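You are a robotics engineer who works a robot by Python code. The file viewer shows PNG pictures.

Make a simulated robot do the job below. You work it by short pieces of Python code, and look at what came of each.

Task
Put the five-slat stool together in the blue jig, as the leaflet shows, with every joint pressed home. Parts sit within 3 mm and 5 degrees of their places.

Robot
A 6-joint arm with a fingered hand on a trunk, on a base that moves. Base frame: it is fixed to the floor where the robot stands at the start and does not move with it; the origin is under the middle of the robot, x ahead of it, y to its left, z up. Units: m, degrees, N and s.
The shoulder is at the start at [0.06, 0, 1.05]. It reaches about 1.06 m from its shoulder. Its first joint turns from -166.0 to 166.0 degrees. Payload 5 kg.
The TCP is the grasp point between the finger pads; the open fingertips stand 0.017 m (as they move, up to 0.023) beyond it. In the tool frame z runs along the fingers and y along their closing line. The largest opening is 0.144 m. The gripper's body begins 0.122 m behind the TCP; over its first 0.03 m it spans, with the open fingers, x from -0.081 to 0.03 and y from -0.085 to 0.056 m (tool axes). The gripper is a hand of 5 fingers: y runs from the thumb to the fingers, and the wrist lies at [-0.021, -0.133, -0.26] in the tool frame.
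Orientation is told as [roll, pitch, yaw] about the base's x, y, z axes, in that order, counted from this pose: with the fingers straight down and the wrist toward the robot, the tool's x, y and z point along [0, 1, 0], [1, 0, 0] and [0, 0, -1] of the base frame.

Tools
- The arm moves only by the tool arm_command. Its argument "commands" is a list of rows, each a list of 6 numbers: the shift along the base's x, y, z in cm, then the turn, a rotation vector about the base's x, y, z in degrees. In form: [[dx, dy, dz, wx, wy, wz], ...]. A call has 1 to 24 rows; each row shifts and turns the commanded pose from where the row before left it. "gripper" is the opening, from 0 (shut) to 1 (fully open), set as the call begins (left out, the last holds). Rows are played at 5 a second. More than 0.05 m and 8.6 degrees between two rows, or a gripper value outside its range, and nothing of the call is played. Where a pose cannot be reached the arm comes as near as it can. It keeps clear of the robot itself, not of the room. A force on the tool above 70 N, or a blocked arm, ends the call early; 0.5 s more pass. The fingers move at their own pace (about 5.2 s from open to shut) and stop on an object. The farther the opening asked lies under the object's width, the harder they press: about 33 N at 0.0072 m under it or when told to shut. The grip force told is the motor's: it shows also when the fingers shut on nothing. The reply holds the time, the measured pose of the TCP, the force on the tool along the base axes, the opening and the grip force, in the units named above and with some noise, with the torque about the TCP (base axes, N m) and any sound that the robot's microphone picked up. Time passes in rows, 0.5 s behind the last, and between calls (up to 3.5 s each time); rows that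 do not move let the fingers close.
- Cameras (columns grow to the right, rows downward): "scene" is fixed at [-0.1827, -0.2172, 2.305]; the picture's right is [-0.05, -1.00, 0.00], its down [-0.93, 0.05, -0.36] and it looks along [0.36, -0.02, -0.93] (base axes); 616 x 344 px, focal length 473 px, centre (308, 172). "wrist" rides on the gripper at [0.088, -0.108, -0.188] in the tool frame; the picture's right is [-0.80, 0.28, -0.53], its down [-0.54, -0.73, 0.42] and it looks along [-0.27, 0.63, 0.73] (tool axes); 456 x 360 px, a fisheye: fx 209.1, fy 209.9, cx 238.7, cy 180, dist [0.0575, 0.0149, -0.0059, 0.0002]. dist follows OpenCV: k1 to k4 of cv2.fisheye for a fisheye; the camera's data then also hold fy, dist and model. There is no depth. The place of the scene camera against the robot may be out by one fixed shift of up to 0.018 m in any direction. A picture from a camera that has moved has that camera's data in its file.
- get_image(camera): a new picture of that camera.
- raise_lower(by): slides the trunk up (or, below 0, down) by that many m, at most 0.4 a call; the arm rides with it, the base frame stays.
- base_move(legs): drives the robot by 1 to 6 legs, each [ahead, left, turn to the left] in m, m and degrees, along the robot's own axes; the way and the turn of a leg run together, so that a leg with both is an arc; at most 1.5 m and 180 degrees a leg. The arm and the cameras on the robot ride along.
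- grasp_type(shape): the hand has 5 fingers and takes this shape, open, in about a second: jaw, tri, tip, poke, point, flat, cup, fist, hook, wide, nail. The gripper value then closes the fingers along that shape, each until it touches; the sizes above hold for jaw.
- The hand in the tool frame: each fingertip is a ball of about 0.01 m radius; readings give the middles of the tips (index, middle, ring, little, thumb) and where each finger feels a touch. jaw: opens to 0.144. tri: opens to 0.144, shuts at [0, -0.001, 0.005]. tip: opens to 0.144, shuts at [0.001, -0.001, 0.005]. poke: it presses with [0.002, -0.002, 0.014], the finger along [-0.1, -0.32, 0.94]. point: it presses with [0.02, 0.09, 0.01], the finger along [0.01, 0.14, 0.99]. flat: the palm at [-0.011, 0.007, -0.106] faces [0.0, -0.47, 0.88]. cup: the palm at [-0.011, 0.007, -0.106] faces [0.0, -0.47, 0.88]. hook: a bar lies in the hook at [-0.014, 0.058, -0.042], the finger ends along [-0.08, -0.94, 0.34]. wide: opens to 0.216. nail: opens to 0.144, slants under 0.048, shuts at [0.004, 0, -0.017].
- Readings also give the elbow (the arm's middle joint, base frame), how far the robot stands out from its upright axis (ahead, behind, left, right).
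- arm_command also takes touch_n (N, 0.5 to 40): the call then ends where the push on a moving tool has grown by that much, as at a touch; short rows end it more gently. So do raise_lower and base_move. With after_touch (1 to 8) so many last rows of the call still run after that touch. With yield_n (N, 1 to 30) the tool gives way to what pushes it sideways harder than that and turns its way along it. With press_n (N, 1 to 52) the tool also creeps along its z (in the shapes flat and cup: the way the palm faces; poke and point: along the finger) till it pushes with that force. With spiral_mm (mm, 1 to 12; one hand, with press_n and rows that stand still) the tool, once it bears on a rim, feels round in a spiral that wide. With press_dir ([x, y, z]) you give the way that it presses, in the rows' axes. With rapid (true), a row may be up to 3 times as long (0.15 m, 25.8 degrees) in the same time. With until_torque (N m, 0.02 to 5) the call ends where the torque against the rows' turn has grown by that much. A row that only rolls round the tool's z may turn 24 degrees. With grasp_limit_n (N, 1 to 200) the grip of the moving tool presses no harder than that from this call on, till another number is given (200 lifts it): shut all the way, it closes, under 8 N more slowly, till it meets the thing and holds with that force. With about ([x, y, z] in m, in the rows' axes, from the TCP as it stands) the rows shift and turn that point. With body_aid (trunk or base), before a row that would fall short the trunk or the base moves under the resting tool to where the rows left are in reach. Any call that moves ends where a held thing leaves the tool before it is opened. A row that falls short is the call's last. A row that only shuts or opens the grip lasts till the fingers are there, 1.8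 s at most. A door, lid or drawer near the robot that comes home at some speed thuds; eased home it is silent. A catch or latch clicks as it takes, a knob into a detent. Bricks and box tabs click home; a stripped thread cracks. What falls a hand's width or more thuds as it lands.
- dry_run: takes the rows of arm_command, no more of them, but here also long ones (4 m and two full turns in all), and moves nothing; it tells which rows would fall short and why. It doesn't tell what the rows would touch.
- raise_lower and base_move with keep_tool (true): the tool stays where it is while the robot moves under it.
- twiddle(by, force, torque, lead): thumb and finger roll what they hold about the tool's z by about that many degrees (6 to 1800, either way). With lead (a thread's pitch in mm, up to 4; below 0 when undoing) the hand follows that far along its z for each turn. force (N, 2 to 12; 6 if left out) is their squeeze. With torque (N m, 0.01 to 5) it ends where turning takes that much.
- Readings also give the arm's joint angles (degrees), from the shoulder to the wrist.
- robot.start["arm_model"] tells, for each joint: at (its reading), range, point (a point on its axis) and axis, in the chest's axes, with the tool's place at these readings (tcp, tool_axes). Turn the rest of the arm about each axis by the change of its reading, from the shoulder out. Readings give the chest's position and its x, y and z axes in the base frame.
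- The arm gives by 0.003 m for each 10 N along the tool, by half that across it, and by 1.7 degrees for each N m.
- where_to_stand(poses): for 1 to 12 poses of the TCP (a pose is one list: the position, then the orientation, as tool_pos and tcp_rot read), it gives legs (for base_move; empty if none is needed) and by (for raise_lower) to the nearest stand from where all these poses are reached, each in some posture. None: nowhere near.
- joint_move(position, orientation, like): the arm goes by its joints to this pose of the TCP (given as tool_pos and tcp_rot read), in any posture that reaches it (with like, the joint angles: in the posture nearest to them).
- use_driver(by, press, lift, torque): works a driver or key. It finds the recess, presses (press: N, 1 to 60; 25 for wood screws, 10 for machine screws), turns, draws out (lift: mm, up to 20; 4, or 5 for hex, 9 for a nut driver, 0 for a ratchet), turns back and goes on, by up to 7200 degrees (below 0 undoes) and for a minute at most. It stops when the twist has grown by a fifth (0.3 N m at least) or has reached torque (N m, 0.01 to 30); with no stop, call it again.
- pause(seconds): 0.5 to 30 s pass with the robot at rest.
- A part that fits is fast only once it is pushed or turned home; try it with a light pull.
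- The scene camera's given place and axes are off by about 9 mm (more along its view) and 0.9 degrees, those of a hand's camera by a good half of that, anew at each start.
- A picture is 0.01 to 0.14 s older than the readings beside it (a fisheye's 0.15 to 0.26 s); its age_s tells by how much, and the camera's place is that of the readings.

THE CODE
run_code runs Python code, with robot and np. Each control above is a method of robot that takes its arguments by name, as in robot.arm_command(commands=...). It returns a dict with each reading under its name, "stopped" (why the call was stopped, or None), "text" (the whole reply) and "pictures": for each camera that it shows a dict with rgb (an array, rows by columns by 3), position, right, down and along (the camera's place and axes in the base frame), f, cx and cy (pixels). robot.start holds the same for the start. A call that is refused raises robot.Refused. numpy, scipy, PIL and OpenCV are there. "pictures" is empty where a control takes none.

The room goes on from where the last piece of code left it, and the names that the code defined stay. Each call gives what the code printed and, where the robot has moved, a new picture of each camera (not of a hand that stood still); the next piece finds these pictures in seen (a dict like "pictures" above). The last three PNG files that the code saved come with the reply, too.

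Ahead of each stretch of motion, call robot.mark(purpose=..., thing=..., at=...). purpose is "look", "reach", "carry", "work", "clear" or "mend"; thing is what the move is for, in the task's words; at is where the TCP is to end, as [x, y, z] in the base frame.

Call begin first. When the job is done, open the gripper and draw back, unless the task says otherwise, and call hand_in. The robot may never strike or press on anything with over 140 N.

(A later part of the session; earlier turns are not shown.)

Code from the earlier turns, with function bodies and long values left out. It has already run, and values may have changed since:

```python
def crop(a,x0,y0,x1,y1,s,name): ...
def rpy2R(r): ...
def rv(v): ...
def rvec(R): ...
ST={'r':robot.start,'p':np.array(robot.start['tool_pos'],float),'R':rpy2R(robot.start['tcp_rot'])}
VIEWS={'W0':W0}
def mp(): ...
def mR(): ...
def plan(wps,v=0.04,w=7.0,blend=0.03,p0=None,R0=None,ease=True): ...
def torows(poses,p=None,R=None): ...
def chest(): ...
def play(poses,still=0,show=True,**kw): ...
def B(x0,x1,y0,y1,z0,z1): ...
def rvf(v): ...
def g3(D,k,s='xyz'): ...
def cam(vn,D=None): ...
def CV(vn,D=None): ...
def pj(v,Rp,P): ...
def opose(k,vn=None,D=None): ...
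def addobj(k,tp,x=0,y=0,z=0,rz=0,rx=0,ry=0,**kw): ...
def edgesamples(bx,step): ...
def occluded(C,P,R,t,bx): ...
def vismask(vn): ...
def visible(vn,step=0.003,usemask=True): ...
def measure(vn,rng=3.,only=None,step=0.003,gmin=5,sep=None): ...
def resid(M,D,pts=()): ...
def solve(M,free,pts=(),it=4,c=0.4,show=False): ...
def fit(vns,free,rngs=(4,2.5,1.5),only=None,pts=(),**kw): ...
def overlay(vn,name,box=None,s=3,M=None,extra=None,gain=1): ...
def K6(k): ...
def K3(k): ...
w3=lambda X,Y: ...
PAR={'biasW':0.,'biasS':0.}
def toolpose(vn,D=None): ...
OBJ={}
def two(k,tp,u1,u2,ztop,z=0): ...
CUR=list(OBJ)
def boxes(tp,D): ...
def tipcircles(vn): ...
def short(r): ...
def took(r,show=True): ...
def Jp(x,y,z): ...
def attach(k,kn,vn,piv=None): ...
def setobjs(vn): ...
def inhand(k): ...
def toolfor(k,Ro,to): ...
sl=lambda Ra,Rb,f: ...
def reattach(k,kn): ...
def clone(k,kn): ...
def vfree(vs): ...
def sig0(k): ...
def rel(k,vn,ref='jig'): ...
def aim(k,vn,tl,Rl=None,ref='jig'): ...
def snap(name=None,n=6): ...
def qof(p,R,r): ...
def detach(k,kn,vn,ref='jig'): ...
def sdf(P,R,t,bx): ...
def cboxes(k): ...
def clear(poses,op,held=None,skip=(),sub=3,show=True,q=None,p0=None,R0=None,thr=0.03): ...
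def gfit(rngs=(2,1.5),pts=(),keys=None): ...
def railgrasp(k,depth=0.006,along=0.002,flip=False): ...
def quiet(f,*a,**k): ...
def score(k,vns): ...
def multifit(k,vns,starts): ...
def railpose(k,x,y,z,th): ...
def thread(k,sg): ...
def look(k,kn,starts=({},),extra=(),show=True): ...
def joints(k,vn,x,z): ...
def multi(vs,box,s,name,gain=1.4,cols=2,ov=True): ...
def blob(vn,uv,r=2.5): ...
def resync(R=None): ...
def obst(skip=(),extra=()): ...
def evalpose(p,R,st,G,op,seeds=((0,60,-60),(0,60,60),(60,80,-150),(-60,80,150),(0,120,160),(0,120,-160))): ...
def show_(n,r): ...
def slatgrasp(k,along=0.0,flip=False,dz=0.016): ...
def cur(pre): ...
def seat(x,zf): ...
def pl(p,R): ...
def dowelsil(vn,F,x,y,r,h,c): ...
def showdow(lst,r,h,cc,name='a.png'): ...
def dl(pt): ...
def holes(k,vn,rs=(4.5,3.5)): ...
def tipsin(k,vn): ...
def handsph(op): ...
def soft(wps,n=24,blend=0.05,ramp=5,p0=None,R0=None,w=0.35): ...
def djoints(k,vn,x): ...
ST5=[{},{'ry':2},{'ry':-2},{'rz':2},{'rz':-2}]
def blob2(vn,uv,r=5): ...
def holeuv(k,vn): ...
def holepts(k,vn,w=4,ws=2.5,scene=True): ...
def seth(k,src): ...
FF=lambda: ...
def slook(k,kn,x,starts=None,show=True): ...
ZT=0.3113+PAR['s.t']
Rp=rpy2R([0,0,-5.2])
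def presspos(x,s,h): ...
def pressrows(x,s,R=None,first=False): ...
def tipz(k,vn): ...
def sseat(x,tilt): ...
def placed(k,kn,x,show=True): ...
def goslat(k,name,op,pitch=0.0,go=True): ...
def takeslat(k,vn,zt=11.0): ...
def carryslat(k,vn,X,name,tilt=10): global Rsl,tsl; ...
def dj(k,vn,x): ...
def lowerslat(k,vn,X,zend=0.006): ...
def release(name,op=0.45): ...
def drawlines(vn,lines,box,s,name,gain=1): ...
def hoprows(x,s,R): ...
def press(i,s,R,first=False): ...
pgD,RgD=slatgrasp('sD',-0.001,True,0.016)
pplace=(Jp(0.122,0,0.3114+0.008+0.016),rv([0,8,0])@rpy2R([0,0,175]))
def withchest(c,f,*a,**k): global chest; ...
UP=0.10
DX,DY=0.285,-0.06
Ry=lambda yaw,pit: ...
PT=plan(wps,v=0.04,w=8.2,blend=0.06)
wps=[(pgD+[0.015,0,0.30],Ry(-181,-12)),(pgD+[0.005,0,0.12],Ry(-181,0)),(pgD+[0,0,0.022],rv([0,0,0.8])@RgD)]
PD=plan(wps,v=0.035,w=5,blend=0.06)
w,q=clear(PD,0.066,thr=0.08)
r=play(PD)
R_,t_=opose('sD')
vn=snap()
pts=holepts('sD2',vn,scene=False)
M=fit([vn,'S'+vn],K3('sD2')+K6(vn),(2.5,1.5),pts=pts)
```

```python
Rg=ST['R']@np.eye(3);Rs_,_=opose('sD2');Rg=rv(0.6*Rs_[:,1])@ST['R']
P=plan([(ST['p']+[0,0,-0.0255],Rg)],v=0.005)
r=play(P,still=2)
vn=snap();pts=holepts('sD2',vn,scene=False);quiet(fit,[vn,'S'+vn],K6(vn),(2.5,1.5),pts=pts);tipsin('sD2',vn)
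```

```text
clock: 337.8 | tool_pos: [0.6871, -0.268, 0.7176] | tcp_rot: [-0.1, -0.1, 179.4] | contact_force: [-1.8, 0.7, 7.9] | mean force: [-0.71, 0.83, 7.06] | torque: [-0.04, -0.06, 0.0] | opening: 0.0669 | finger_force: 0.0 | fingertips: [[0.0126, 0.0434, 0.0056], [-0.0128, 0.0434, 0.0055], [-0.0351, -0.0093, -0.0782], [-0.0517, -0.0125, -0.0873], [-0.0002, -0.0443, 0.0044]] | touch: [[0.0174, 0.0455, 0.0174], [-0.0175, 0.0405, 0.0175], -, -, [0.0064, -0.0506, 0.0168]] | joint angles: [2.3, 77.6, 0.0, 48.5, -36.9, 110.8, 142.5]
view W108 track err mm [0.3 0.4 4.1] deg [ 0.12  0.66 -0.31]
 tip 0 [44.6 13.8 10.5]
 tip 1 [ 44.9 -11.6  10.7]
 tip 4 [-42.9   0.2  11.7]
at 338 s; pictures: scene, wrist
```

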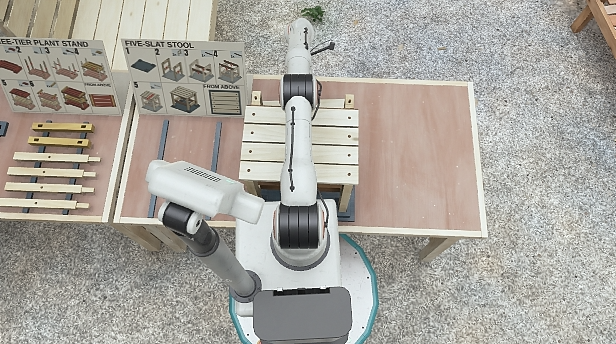

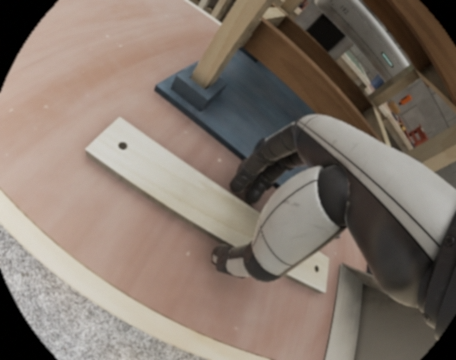

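```python
r=play([],still=2,gripper=0.0,grasp_limit_n=16)
vn=snap();clone('sD2','sD3');setobjs(vn);multifit('sD3',[vn,'S'+vn],[{},{'rz':2},{'rz':-2},{'x':.003},{'x':-.003}])
pts=holepts('sD3',vn,scene=False);M=fit([vn,'S'+vn],K6('sD3')+K6(vn),(2.5,1.5),pts=pts);tipsin('sD3',vn)
```

```text
clock: 340.1 | tool_pos: [0.6874, -0.2683, 0.7177] | tcp_rot: [0.2, 0.3, 179.3] | contact_force: [-0.6, -0.4, 9.6] | mean force: [-0.74, -0.07, 9.17] | torque: [-0.13, 0.11, -0.04] | opening: 0.0516 | finger_force: 16.4 | fingertips: [[0.0116, 0.0353, 0.0051], [-0.0121, 0.0349, 0.0055], [-0.0353, -0.0092, -0.0885], [-0.0507, -0.0092, -0.0967], [0.0003, -0.0374, 0.0044]] | touch: [[0.0153, 0.0322, 0.0115], [-0.0121, 0.0267, 0.005], -, -, [0.0012, -0.0309, 0.0072]] | joint angles: [2.2, 77.3, 0.0, 49.0, -36.7, 110.0, 143.2]
view W109 track err mm [-0.1  0.4  4.5] deg [-0.19  0.33 -0.41]
best 170.8 {}
n 1302 med|r| 0.122
sD3.x 688.2±0.3; sD3.y -268.5±0.3; sD3.z 0.3±0.3; sD3.rx 0.00±0.16; sD3.ry 0.14±0.29; sD3.rz 178.60±0.10; W109.x -0.4±0.2; W109.y -0.8±0.2; W109.z -0.6±0.3; W109.rx 0.06±0.05; W109.ry -0.08±0.08; W109.rz 0.07±0.05
 tip 0 [35.7 13.4 10.9]
 tip 1 [ 35.6 -10.3  10.5]
 tip 4 [-36.8   1.1  11.9]
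at 340 s; pictures: scene, wrist
```

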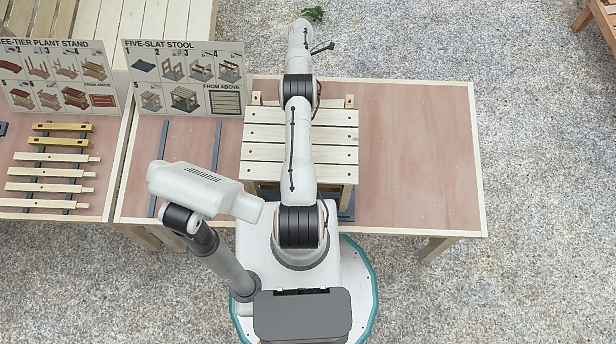

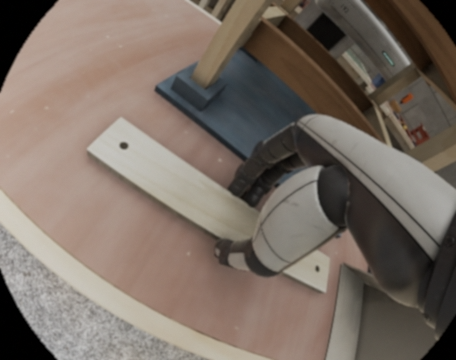

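```python
attach('sD3','sDg',vn,piv=[0,0.001,0.011])
robot.mark(purpose='carry',thing='fifth slat',at=[float(x) for x in pplace[0]])
r=play(plan([(ST['p']+[0,0,0.015],None)],v=0.004),still=2)
_holepts=holepts
def holepts(k,vn,w=4,ws=2.5,scene=True): return _holepts(k,vn,w,ws,scene and SCENE_OK)
SCENE_OK=False
if not r['stopped']: vn=slook('sDg','sDh',None,starts=ST5)
```

```text
clock: 341.9 | tool_pos: [0.6868, -0.2692, 0.7283] | tcp_rot: [0.0, 0.3, 179.5] | contact_force: [0.0, -0.3, -1.6] | mean force: [-0.02, -0.16, -1.6] | torque: [0.0, -0.02, 0.04] | opening: 0.0512 | finger_force: 16.3 | fingertips: [[0.0131, 0.035, 0.0052], [-0.0121, 0.0349, 0.0055], [-0.0345, -0.0075, -0.0927], [-0.0512, -0.0085, -0.1001], [0.0003, -0.0374, 0.0044]] | touch: [[0.0127, 0.0275, 0.0047], [-0.0116, 0.027, 0.0052], -, -, [0.0003, -0.0292, 0.0049]] | joint angles: [2.2, 75.3, 0.0, 50.9, -36.5, 109.9, 143.1]
view W110 track err mm [-0.1  0.2 -0.4] deg [ 0.02  0.28 -0.21]
best 180.5 {'rz': -2}
n 1247 med|r| 0.12
sDh.x -0.4±0.2; sDh.y -0.6±0.1; sDh.z 5.4±0.2; sDh.rx -0.11±0.29; sDh.ry 0.62±0.14; sDh.rz -0.50±0.08; W110.x -1.0±0.2; W110.y -0.3±0.2; W110.z 0.1±0.3; W110.rx -0.00±0.05; W110.ry -0.10±0.08; W110.rz 0.00±0.05
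 holes res [-0.03 -0.11  0.09 -0.05]
in jig mm [266.8  -6.9  10.9] deg [   0.19   -0.72 -175.59]
 tip 0 [35.6 14.6 10.9]
 tip 1 [ 35.6 -10.6  10.8]
 tip 4 [-36.8   1.5  12.2]
at 342 s; pictures: scene, wrist, a.png
```

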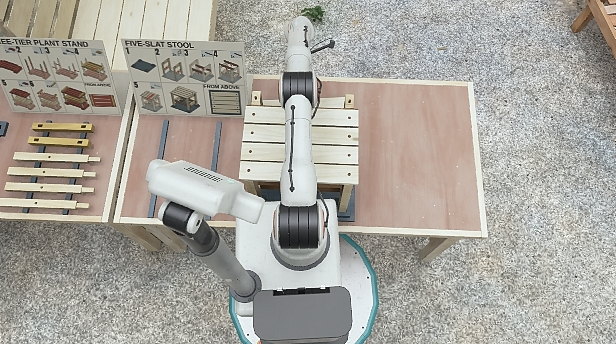

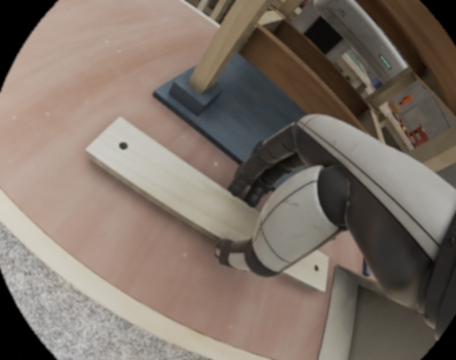

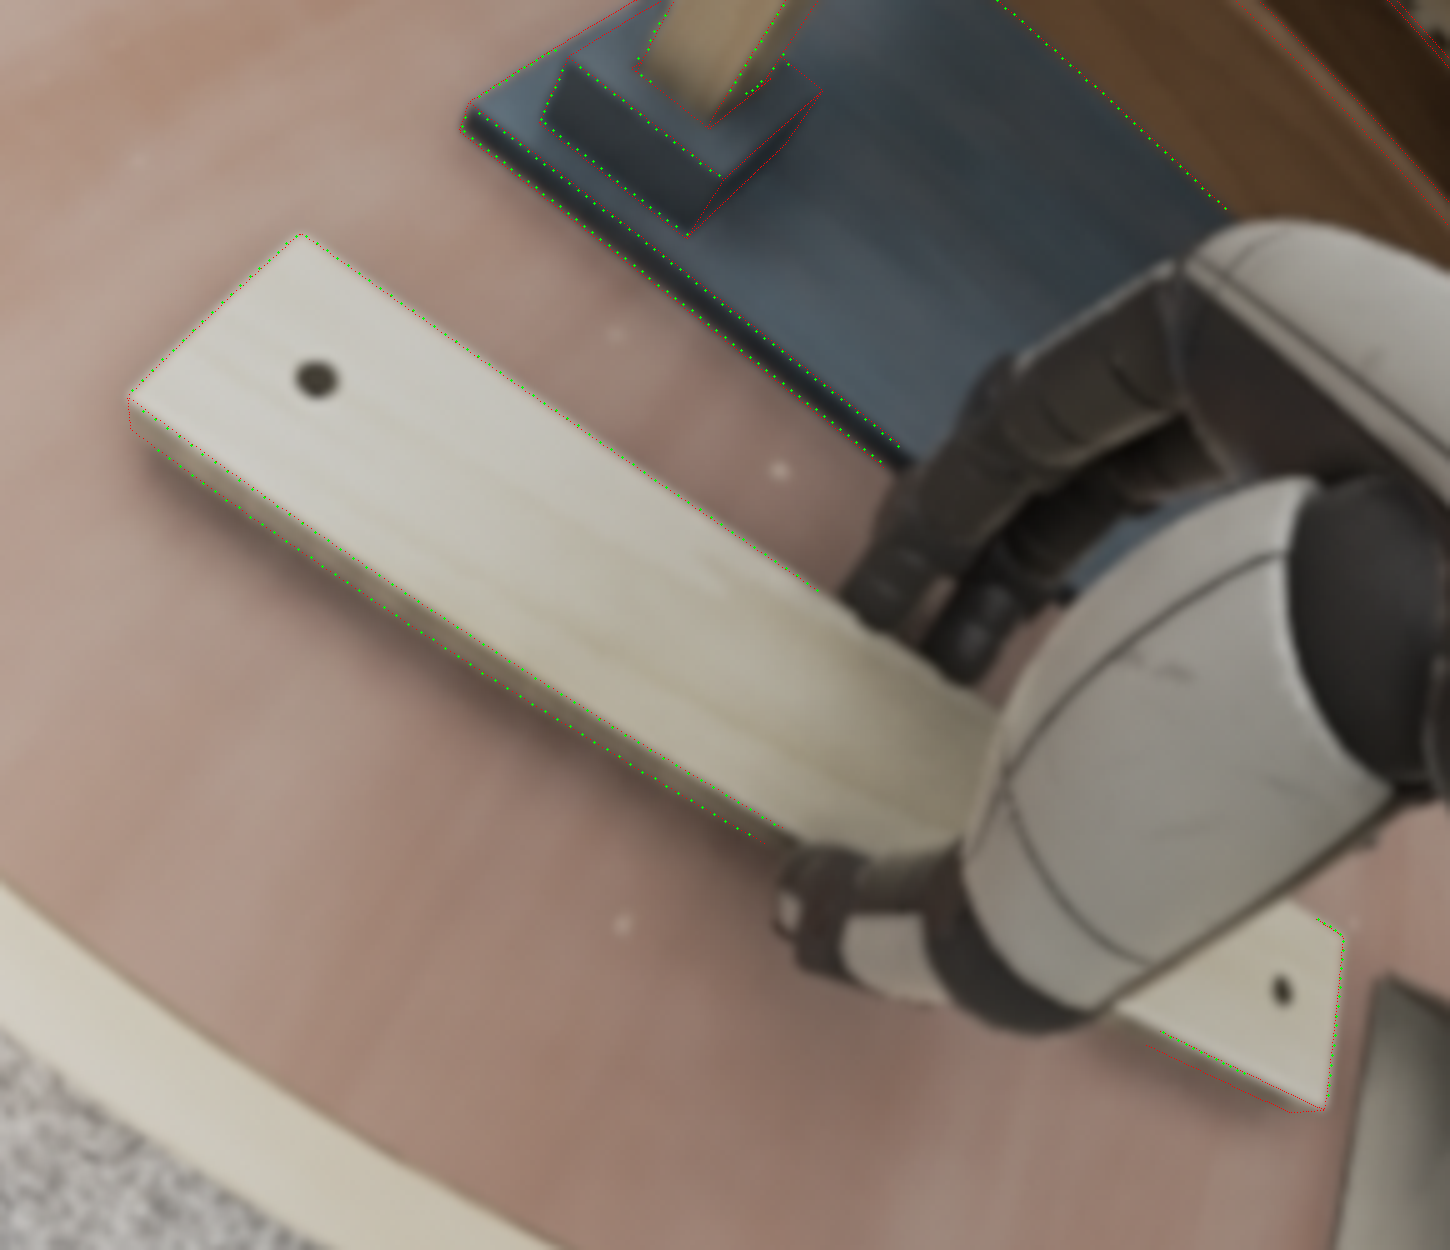

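```python
def dj(k,vn,x):
    R,t=opose(k,vn);o=[];f=np.sign(R[1,1])
    for s,pre in((1,'FL'),(-1,'FR')):
        Rf_,tf=opose(cur(pre),vn);o.append((Rf_.T@(t+R@[0,f*s*PAR['sy'],0]-tf)-[x,0,PAR['f.H']])*1e3)
    return np.array(o)
def djoints(k,vn,x):
    o=dj(k,vn,x);print(' hole-dowel L',o[0].round(1),'R',o[1].round(1))
X=0.122;tsl,Rsl=sseat(X,9.5);Rsl=Rsl@rv([0,0,180]);h='sDh'
e,a=rel(h,vn)
wps=[aim(h,vn,e+[0,-0.01,0.17],rv(a)),aim(h,vn,[0.228,-0.012,0.345],sl(rv(a),Rsl,0.3)),aim(h,vn,tsl+[0.012,0,0.043],Rsl),aim(h,vn,tsl+[0,0,0.023],Rsl)]
P=soft(wps,19,0.04);w,_=clear(P,0.052,h,thr=0.06)
t_=robot.dry_run(commands=torows(P))['text'];print(t_[:160])
assert w>0.004 and t_.startswith('every')
r=play(P)
SCENE_OK=True
if not r['stopped']: vn=slook(h,'sDi',X,starts=ST5)
```

```text
0 [ 0.267 -0.008  0.032] [  2.  74.  52. -36. 109. 143.] dq1  held-table 11 tips-table 12 held-leaflet 34 tips-jig 35
1 [ 0.267 -0.009  0.043] [  2.  73.  53. -37. 110. 143.] dq1  held-table 18 tips-table 18 held-leaflet 34 tips-jig 40
2 [ 0.267 -0.01   0.06 ] [  2.  71.  55. -37. 111. 142.] dq2  held-table 30 tips-table 31 held-leaflet 35 tips-jig 50
3 [ 0.267 -0.011  0.083] [  3.  68.  56. -38. 112. 141.] dq2  held-leaflet 36 held-table 50 tips-table 50
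4 [ 0.267 -0.013  0.113] [  3.  65.  58. -39. 115. 140.] dq3  held-leaflet 37
5 [ 0.267 -0.015  0.144] [  3.  62.  59. -41. 118. 138.] dq3  held-leaflet 39
6 [ 0.267 -0.017  0.176] [  3.  59.  59. -43. 121. 136.] dq3  held-leaflet 41
7 [ 0.264 -0.017  0.207] [  3.  56.  60. -46. 125. 134.] dq3  held-leaflet 42
8 [ 0.258 -0.017  0.238] [  3.  53.  61. -48. 129. 131.] dq4  held-leaflet 42
9 [ 0.251 -0.016  0.269] [  3.  50.  61. -51. 134. 128.] dq4  held-leaflet 42
10 [ 0.244 -0.015  0.3  ] [  3.  48.  62. -55. 139. 125.] dq5  held-leaflet 41 held-FL4 55
11 [ 0.236 -0.014  0.33 ] [  3.  45.  62. -59. 146. 120.] dq6  held-leaflet 46 held-FL4 48
12 [ 0.223 -0.012  0.355] [  3.  43.  63. -63. 151. 116.] dq5  held-FL4 45
13 [ 0.198 -0.009  0.364] [  3.  39.  68. -63. 152. 117.] dq5  held-FL4 41 held-FR4 46
14 [ 0.169 -0.005  0.367] [  3.  36.  74. -61. 151. 119.] dq5  held-FL4 34 held-FR4 36 tips-S4 50 tips-RUF 52
15 [ 0.147 -0.003  0.366] [  3.  34.  78. -59. 149. 121.] dq4  held-FR4 31 held-FL4 31 tips-S4 36 held-S4 41
16 [ 0.134 -0.002  0.36 ] [  2.  32.  82. -56. 146. 124.] dq3  tips-S4 25 held-FR4 28 held-S4 28 held-FL4 29
17 [ 0.127 -0.002  0.354] [  2.  32.  83. -54. 143. 126.] dq2  tips-S4 18 held-S4 20 held-FL4 22 held-FR4 22
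18 [ 0.125 -0.001  0.351] [  2.  31.  84. -53. 142. 126.] dq1  tips-S4 15 held-S4 16 held-FR4 19 held-FL4 19
every row is in reach
fingertips at the last pose, as now bent (base frame): [[0.51, -0.26, 1.052], [0.512, -0.235, 1.052], [0.571, -0.218, 1.143], [0.575, -0.2
clock: 346.3 | tool_pos: [0.5464, -0.2491, 1.0528] | tcp_rot: [-0.6, -9.5, 175.4] | contact_force: [-0.4, -0.9, -0.6] | torque: [-0.02, 0.0, -0.03] | opening: 0.0513 | finger_force: 15.6 | fingertips: [[0.0131, 0.035, 0.0052], [-0.0121, 0.0349, 0.0055], [-0.0349, -0.0059, -0.0929], [-0.0512, -0.0085, -0.1001], [0.0003, -0.0374, 0.0044]] | touch: [[0.0127, 0.0277, 0.0049], [-0.0123, 0.0271, 0.0043], -, -, [0.0002, -0.0294, 0.0055]] | joint angles: [2.2, 32.1, 0.0, 83.3, -54.7, 144.1, 125.0]
view W111 track err mm [1.3 0.8 0.8] deg [0.09 0.44 0.24]
best 198.8 {'rz': 2}
n 1491 med|r| 0.115
sDi.x -0.0±0.2; sDi.y -0.7±0.1; sDi.z 5.5±0.2; sDi.rx -0.11±0.35; sDi.ry -0.11±0.09; sDi.rz 0.65±0.05; W111.x -1.6±0.2; W111.y -0.8±0.2; W111.z -0.8±0.2; W111.rx 0.03±0.05; W111.ry -0.09±0.05; W111.rz -0.02±0.05
 holes res [-0.03 -0.05  0.01 -0.07 -0.02 -0.03  0.12 -0.08]
in jig mm [122.3  -0.4 334.5] deg [ 15.34  -0.23 178.93]
 tip 0 [35.5 14.7 11. ]
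 tip 1 [ 35.8 -10.5  10.9]
 tip 4 [-36.7   0.7  12.4]
 hole-dowel L [ 1.   0.  23.4] R [-0.2 -0.1 22.7]
at 346 s; pictures: scene, wrist, a.png
```

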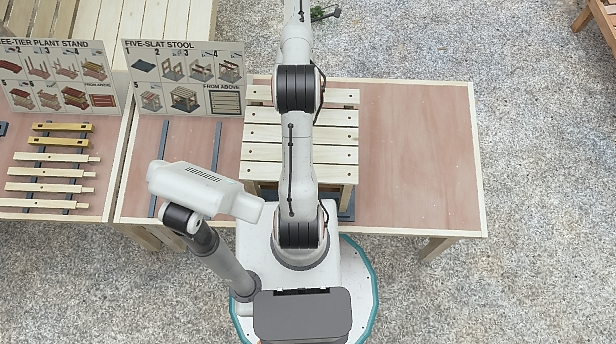

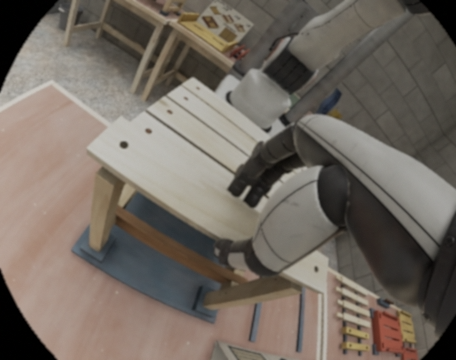

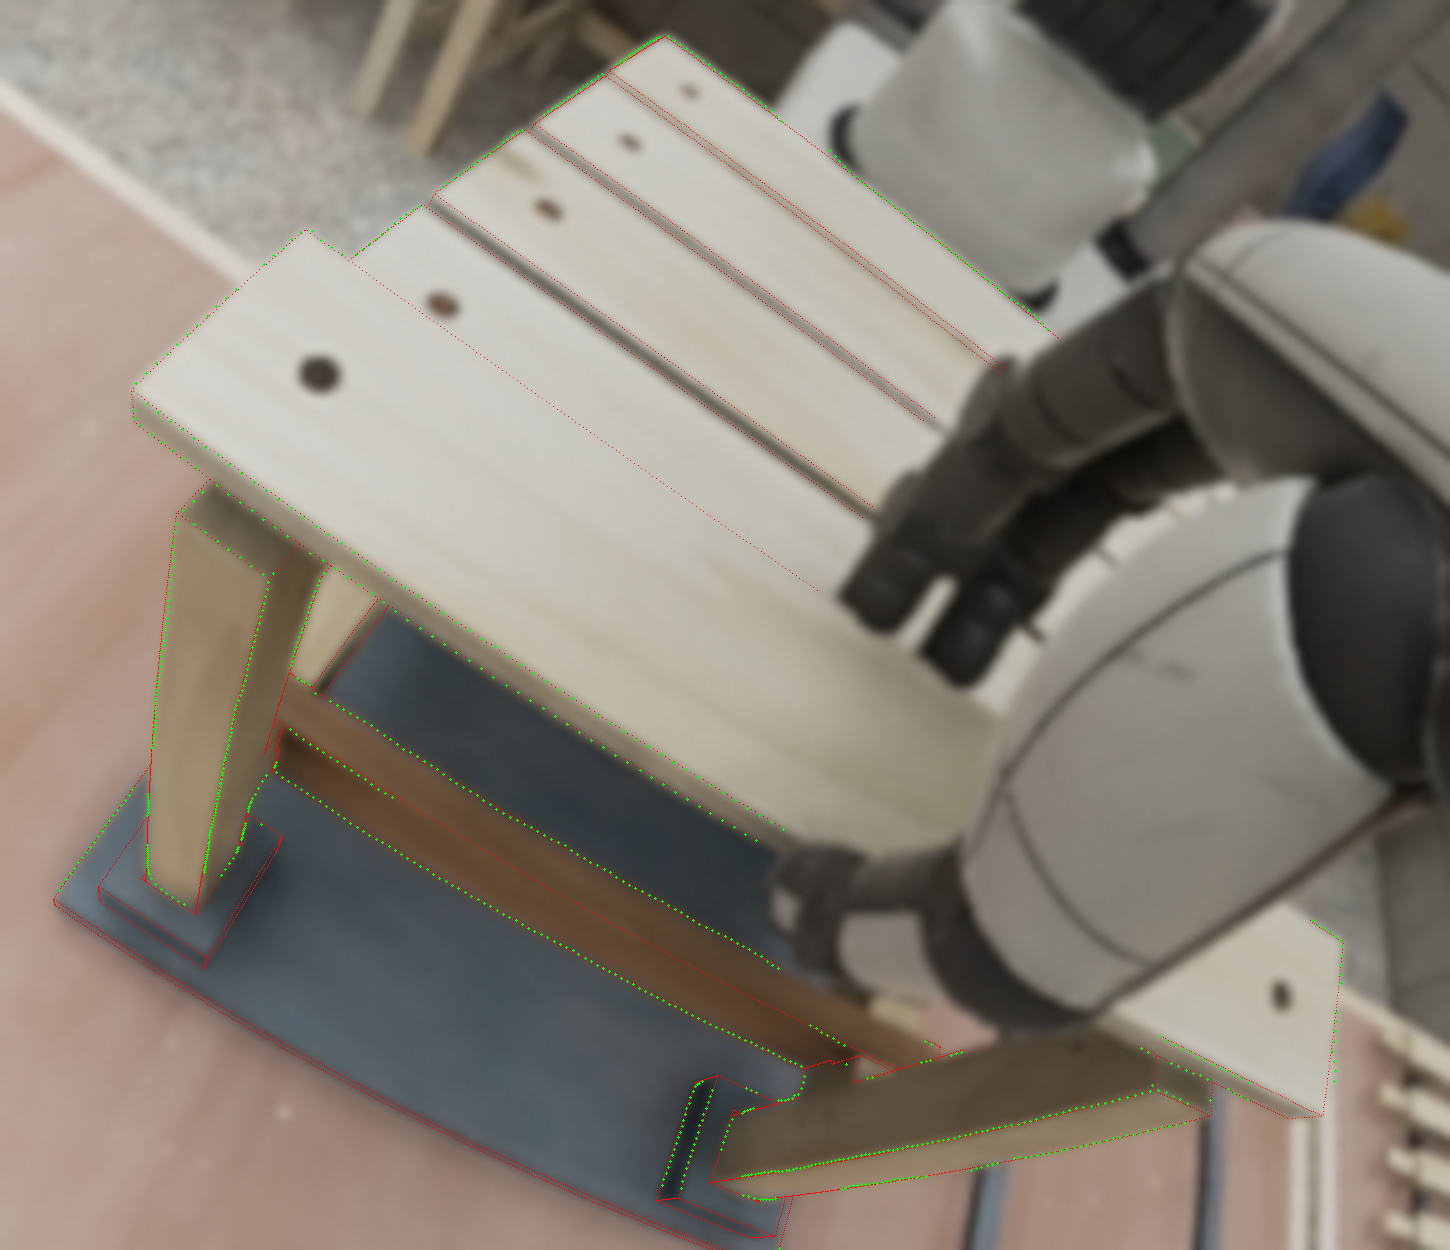

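```python
vn=lowerslat('sD',vn,X,zend=0.0065)
```

```text
view W112 track err mm [1.3 0.5 0.4] deg [ 0.14  0.31 -0.1 ]
n 1470 med|r| 0.111
sDj.x 0.1±0.2; sDj.y -0.7±0.1; sDj.z 5.7±0.2; sDj.rx 0.14±0.36; sDj.ry 0.03±0.10; sDj.rz 0.04±0.06; W112.x -1.8±0.1; W112.y -0.5±0.2; W112.z 0.7±0.2; W112.rx 0.07±0.05; W112.ry 0.00±0.05; W112.rz 0.01±0.05
 holes res [-0.05 -0.06 -0.04 -0.06 -0.04 -0.04 -0.08 -0.21]
in jig mm [121.2  -0.2 327.5] deg [ 14.61  -0.16 178.88]
 tip 0 [35.5 14.6 11.2]
 tip 1 [ 35.8 -10.6  11.1]
 tip 4 [-36.7   0.6  12.5]
 hole-dowel L [ 0.2  0.1 16.2] R [-1.5 -0.  15.9]
clock: 349.0 | tool_pos: [0.5468, -0.249, 1.0362] | tcp_rot: [-0.4, -9.2, 175.6] | contact_force: [0.4, -0.7, 0.6] | torque: [-0.05, 0.03, -0.07] | opening: 0.0509 | finger_force: 15.6 | fingertips: [[0.0131, 0.035, 0.0052], [-0.0121, 0.0349, 0.0055], [-0.0349, -0.0059, -0.0929], [-0.0512, -0.0085, -0.1001], [0.0003, -0.0374, 0.0044]] | touch: [[0.0133, 0.0278, 0.0062], [-0.0115, 0.0268, 0.005], -, -, [-0.0001, -0.0288, 0.0052]] | joint angles: [2.0, 32.8, 0.0, 84.5, -51.6, 139.7, 128.2] | stopped in row 6: the force on the tool changed by as much as was asked; the commanded pose now lies on the row's line, as far along as the tool got
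view W113 track err mm [ 0.2 -0.3  0. ] deg [ 0.02 -0.03 -0.05]
best 183.6 {'ry': 2}
n 1432 med|r| 0.106
sDk.x -0.1±0.2; sDk.y -0.9±0.1; sDk.z 5.4±0.2; sDk.rx -0.31±0.36; sDk.ry -0.05±0.10; sDk.rz -0.21±0.06; W113.x -1.7±0.2; W113.y -0.3±0.2; W113.z -0.4±0.3; W113.rx 0.08±0.05; W113.ry -0.01±0.07; W113.rz 0.04±0.06
 holes res [-0.05 -0.02  0.11  0.02  0.01  0.04 -0.04  0.07]
in jig mm [121.6   0.1 318.8] deg [ -15.32    0.04 -179.3 ]
 tip 0 [35.7 14.7 10.8]
 tip 1 [ 35.9 -10.5  10.6]
 tip 4 [-36.5   0.9  12.4]
 hole-dowel L [-0.9  0.4  7.5] R [0.3 0.3 7.2]
at 349 s; pictures: scene, wrist, a.png
```

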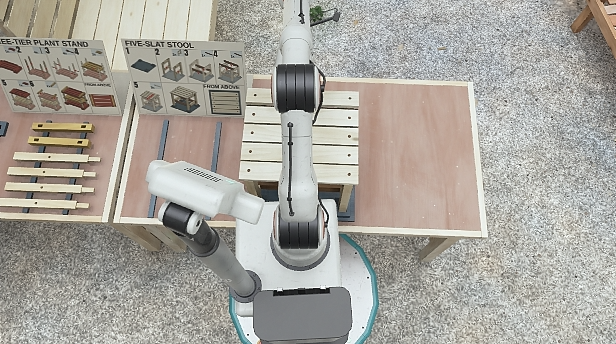

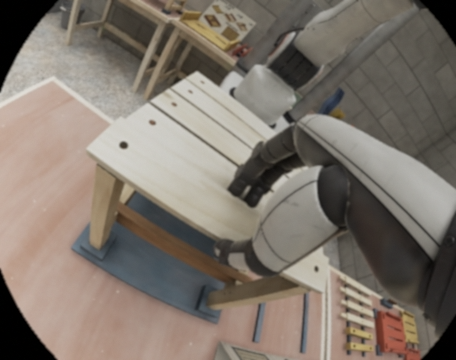

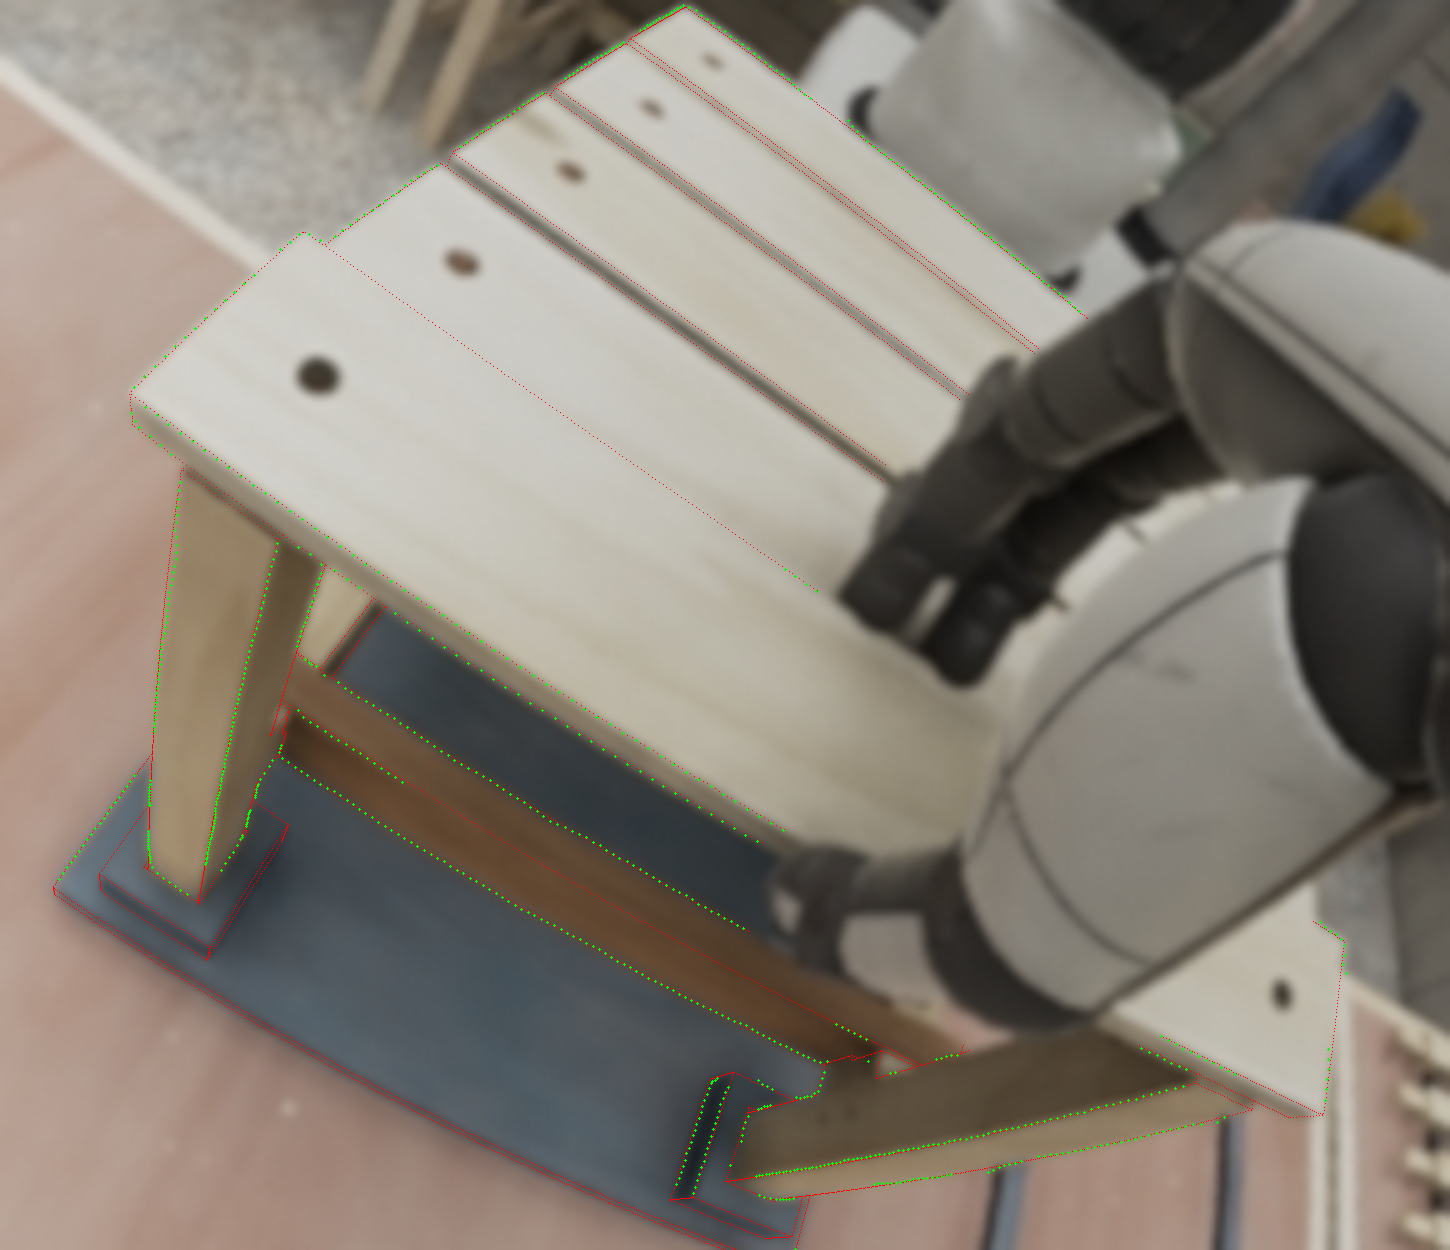

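```python
resync(mR())
r=release('fifth slat',0.43)
t,Rr=seat(X,PAR['f.H']);addobj('S5',OBJ['sDk']['type'],t[0],t[1],0.3116,rz=rvec(Rr)[2]+180,par='jig');CUR[CUR.index('sDk')]='S5'
vn=snap();quiet(fit,[vn,'S'+vn],K6(vn),(2.5,1.5),only=[o for o in CUR if o!='S5']);pts=holepts('S5',vn)
M=fit([vn,'S'+vn],K6('S5')+K6(vn),(2.5,1.5),pts=pts);djoints('S5',vn,X)
overlay(vn,'a.png',(60,70,350,320),5,M,gain=1.0)
def presspos(x,s,h): 
    t,Rr=seat(x,PAR['f.H']);q=t+Rr@np.array([-0.001,s*PAR['sy'],0]);return Jp(q[0],q[1],ZT+0.0162+h)
Rq=rpy2R([0,0,174.8])
PP_=[(presspos(X,1,0.02),Rq),(presspos(X,1,-0.016),Rq),(presspos(X,1,0.02),Rq),(presspos(X,-1,0.02),Rq),(presspos(X,-1,-0.016),Rq)]
clear(PP_,0.0,thr=0.08);print(robot.dry_run(commands=torows(PP_))['text'][:200])
```

```text
cmd [ 0.546  -0.2493  1.0362] meas [ 0.5468 -0.249   1.0362]
clock: 351.1 | tool_pos: [0.547, -0.2494, 1.0486] | tcp_rot: [-0.4, -9.2, 175.6] | contact_force: [0.7, -0.2, 0.9] | torque: [0.01, 0.03, -0.02] | opening: 0.0624 | finger_force: 0.1 | fingertips: [[0.0127, 0.0406, 0.0052], [-0.0123, 0.0409, 0.0044], [-0.0347, -0.0103, -0.0786], [-0.0517, -0.011, -0.088], [-0.0001, -0.0425, 0.0038]] | joint angles: [2.1, 32.0, 0.0, 83.8, -53.9, 142.7, 126.0]
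view W114 track err mm [ 1.5 -0.8 -0.5] deg [ 0.04 -0.1  -0.05]
n 1403 med|r| 0.108
S5.x 121.3±0.2; S5.y -0.2±0.2; S5.z 311.5±0.3; S5.rx -0.09±0.10; S5.ry -0.32±0.42; S5.rz 179.89±0.07; W114.x -2.2±0.2; W114.y 0.1±0.2; W114.z -0.4±0.3; W114.rx 0.03±0.05; W114.ry -0.01±0.07; W114.rz 0.06±0.06
 hole-dowel L [-0.8  0.1  0.3] R [-0.4  0.  -0.2]
0 [0.121 0.145 0.36 ] [-12.  27.  86. -35. 128. 151.] dq24  tips-S5 11 tips-FL4 22 tips-S4 23 tips-RUF 27
1 [0.121 0.145 0.324] [-12.  29.  88. -31. 121. 154.] dq6  tips-S5 -17 tips-FL4 -4 tips-S4 1 tips-RUF 3
2 [0.121 0.145 0.36 ] [-12.  27.  86. -35. 128. 151.] dq6  tips-S5 -5 tips-FL4 -0 tips-S4 8 tips-RUF 11
3 [ 0.12  -0.145  0.36 ] [ 17.  25.  90. -52. 127. 124.] dq28  tips-S5 19 tips-FR4 22 tips-S4 27 tips-RUF 33
4 [ 0.12  -0.145  0.324] [ 17.  27.  92. -48. 121. 129.] dq6  tips-S5 -16 tips-FR4 -5 tips-S4 1 tips-RUF 2
every row is in reach
fingertips at the last pose, as now bent (base frame): [[0.487, -0.401, 1.019], [0.489, -0.377, 1.019], [0.542, -0.359, 1.103], [0.545, -0.342, 1.112], [0.571, -0.397, 1.02]]
at 351 s; pictures: scene, wrist, a.png
```

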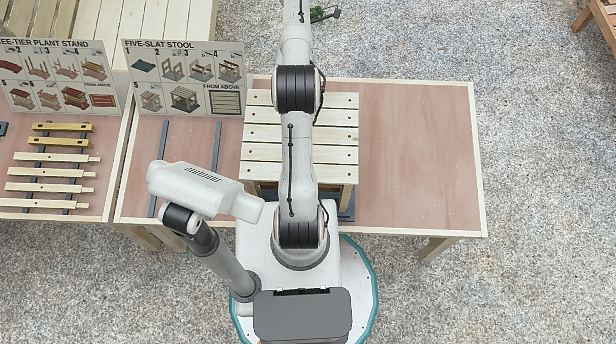

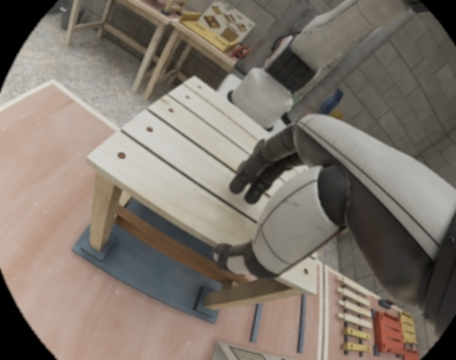

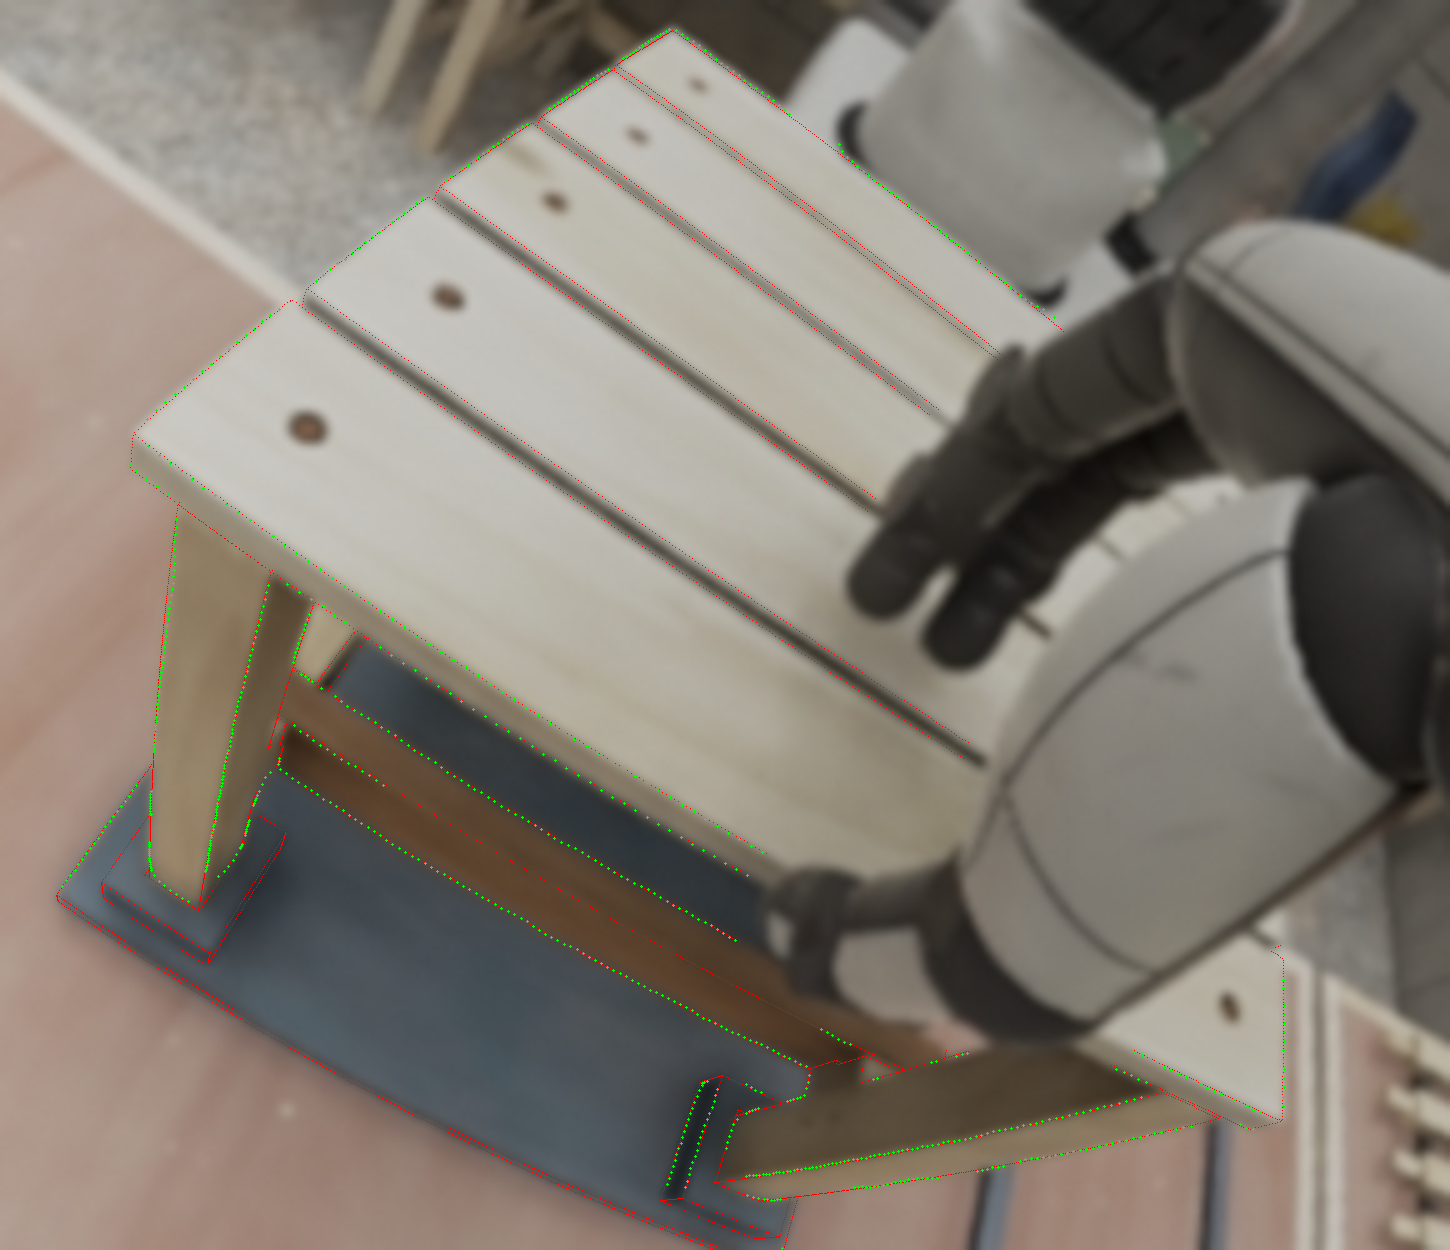

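```python
press(2,1,Rq,True)
press(2,-1,Rq)
vn=snap();M=fit([vn,'S'+vn],K6(vn),(2.5,1.5))
wps=[(ST['p']+[0,0,0.06],Rq),(np.array([0.50,-0.56,1.13]),Ry(-170,-8))]
PX=[(ST['p']+[0,0,0.008],Rq)];PX+=plan(wps,v=0.03,w=5,blend=0.03,p0=PX[0][0]);clear(PX,0.08,thr=0.08);print(robot.dry_run(commands=torows(PX))['text'][:100])
```

```text
2 1 354.5 [0.5617, -0.1052, 1.0403] [10.7, -1.7, 39.6] None []
2 -1 358.4 [0.528, -0.3939, 1.0412] [-1.6, 0.5, 40.5] None []
view W115 track err mm [ 0.1 -0.2 17.1] deg [-0.69 -0.79 -0.49]
n 1171 med|r| 0.179
W115.x -1.5±0.2; W115.y -0.6±0.3; W115.z -0.9±0.3; W115.rx 0.04±0.05; W115.ry 0.04±0.06; W115.rz -0.02±0.06
0 [ 0.12  -0.145  0.332] [ 17.  27.  91. -49. 122. 127.] dq1  tips-S4 -14 tips-FR4 -2 tips-RUF 4 tips-S5 13
1 [ 0.12  -0.145  0.344] [ 17.  26.  90. -51. 125. 126.] dq2  tips-S4 -5 tips-FR4 2 tips-RUF 11 tips-S5 14
2 [ 0.12  -0.146  0.368] [ 17.  25.  89. -54. 129. 123.] dq4  tips-S4 11 tips-FR4 15 tips-S5 21 tips-RUF 26
3 [ 0.119 -0.159  0.386] [ 18.  24.  88. -56. 132. 119.] dq3  tips-S4 33 tips-FR4 35 tips-S5 39 tips-RUF 47
4 [ 0.117 -0.183  0.394] [ 20.  23.  87. -58. 130. 115.] dq3  tips-S4 47 tips-FR4 49 tips-S5 52 tips-S3 61
5 [ 0.115 -0.21   0.401] [ 22.  22.  87. -59. 128. 112.] dq3  tips-S4 55 tips-S5 60 tips-FR4 64 tips-S3 66
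6 [ 0.113 -0.236  0.408] [ 24.  21.  87. -60. 126. 109.] dq3  tips-S4 71 tips-S5 76 tips-S3 79
7 [ 0.111 -0.262  0.415] [ 27.  20.  87. -60. 124. 106.] dq3  tips-S4 93
8 [ 0.109 -0.288  0.422] [ 29.  20.  86. -60. 122. 103.] dq3  tips-S4 117
9 [ 0.107 -0.306  0.427] [ 31.  20.  85. -61. 120. 100.] dq2  upper-S1 135
10 [ 0.106 -0.314  0.429] [ 32.  20.  85. -61. 119.  99.] dq1  upper-S1 135
every row is in reach
fingertips at the last pose, as now bent (base frame): [[0.498, -0.574, 1.124]
at 358 s; pictures: scene, wrist
```

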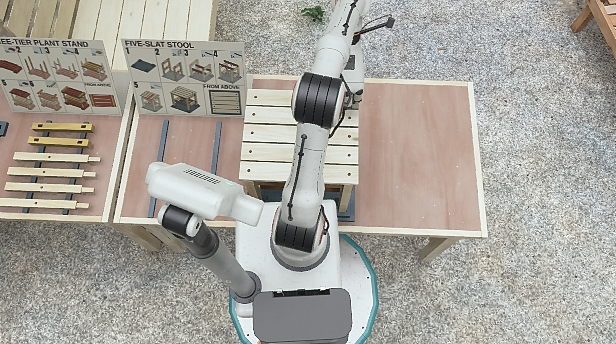

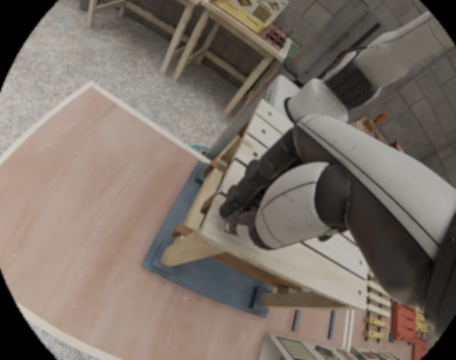

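```python
p0=ST['p'].copy();PX0=[(p0+[0,0,z],Rq) for z in(0.007,0.018,0.03)]
pe=np.array([0.49,-0.67,1.11])
PX=plan([(p0+[0,-0.005,0.06],Rq),(pe,Ry(145,0))],v=0.03,w=5,blend=0.03,p0=PX0[-1][0]);w,_=clear(PX,0.1,thr=0.08,p0=PX0[-1][0])
t_=robot.dry_run(commands=torows(PX0+PX))['text'];print(t_[:100]);assert t_.startswith('every') and w>0.008
robot.mark(purpose='clear',thing='stool',at=[float(x) for x in pe])
r=play(PX0,show=False);r=play(PX,gripper=1.0)
vn=snap();M=fit([vn,'S'+vn],K6(vn),(4,2.5,1.5));overlay(vn,'a.png',(0,0,456,360),3,M,gain=1.2)
crop(VIEWS['S'+vn]['rgb'],200,60,420,240,6,'b.png')
```

```text
0 [ 0.121 -0.148  0.366] [ 17.  25.  88. -53. 129. 123.] dq6  tips-S4 17 tips-FR4 19 tips-S5 33 tips-S3 34
1 [ 0.12  -0.162  0.383] [ 18.  25.  86. -56. 133. 119.] dq3  tips-S4 31 tips-FR4 32 tips-S5 43 tips-S3 43
2 [ 0.119 -0.189  0.388] [ 22.  26.  84. -58. 135. 118.] dq3  tips-S4 44 tips-FR4 45 tips-S5 53 tips-S3 53
3 [ 0.117 -0.219  0.39 ] [ 25.  28.  81. -60. 137. 116.] dq3  tips-S4 49 tips-S3 57 tips-FR4 57 tips-S5 58
4 [ 0.116 -0.248  0.393] [ 28.  30.  78. -62. 140. 113.] dq3  tips-S4 61 tips-S3 68 tips-S5 68 tips-RUF 75
5 [ 0.114 -0.278  0.396] [ 32.  32.  74. -64. 143. 111.] dq3  tips-S4 79
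6 [ 0.113 -0.307  0.398] [ 35.  35.  69. -67. 147. 107.] dq4  tips-S4 101
7 [ 0.111 -0.337  0.401] [ 38.  38.  64. -72. 153. 103.] dq5  tips-S4 125
8 [ 0.109 -0.366  0.404] [ 40.  42.  57. -79. 161.  95.] dq8  upper-S1 135
9 [ 0.108 -0.396  0.407] [  19.  118.    2. -126.  133. -172.] dq267 IKERR 0.622 upper-RUN -71 upper-S1 -64 upper-FR4 -55 upper-S2 -48
10 [ 0.107 -0.415  0.408] [  10.  118.    2. -131.  129. -172.] dq8 IKERR 0.663 upper-RUN -66 upper-S1 -64 upper-S2 -48 forearm-RUF -23
11 [ 0.106 -0.425  0.409] [  10.  118.    2. -132.  129. -172.] dq0 IKERR 0.666 upper-RUN -65 upper-S1 -64 upper-S2 -48 forearm-RUF -23
would fall short: row 13, 14 (row 13: joint 5 at its end (1 is at the shoulder); short by 0.011 m an
Traceback (most recent call last):
  File "code157", line 4, in <module>
    t_=robot.dry_run(commands=torows(PX0+PX))['text'];print(t_[:100]);assert t_.startswith('every') and w>0.008
                                                                             ^^^^^^^^^^^^^^^^^^^^^^^^^^^^^^^^^^
AssertionError
at 358 s; pictures: scene, wrist
```

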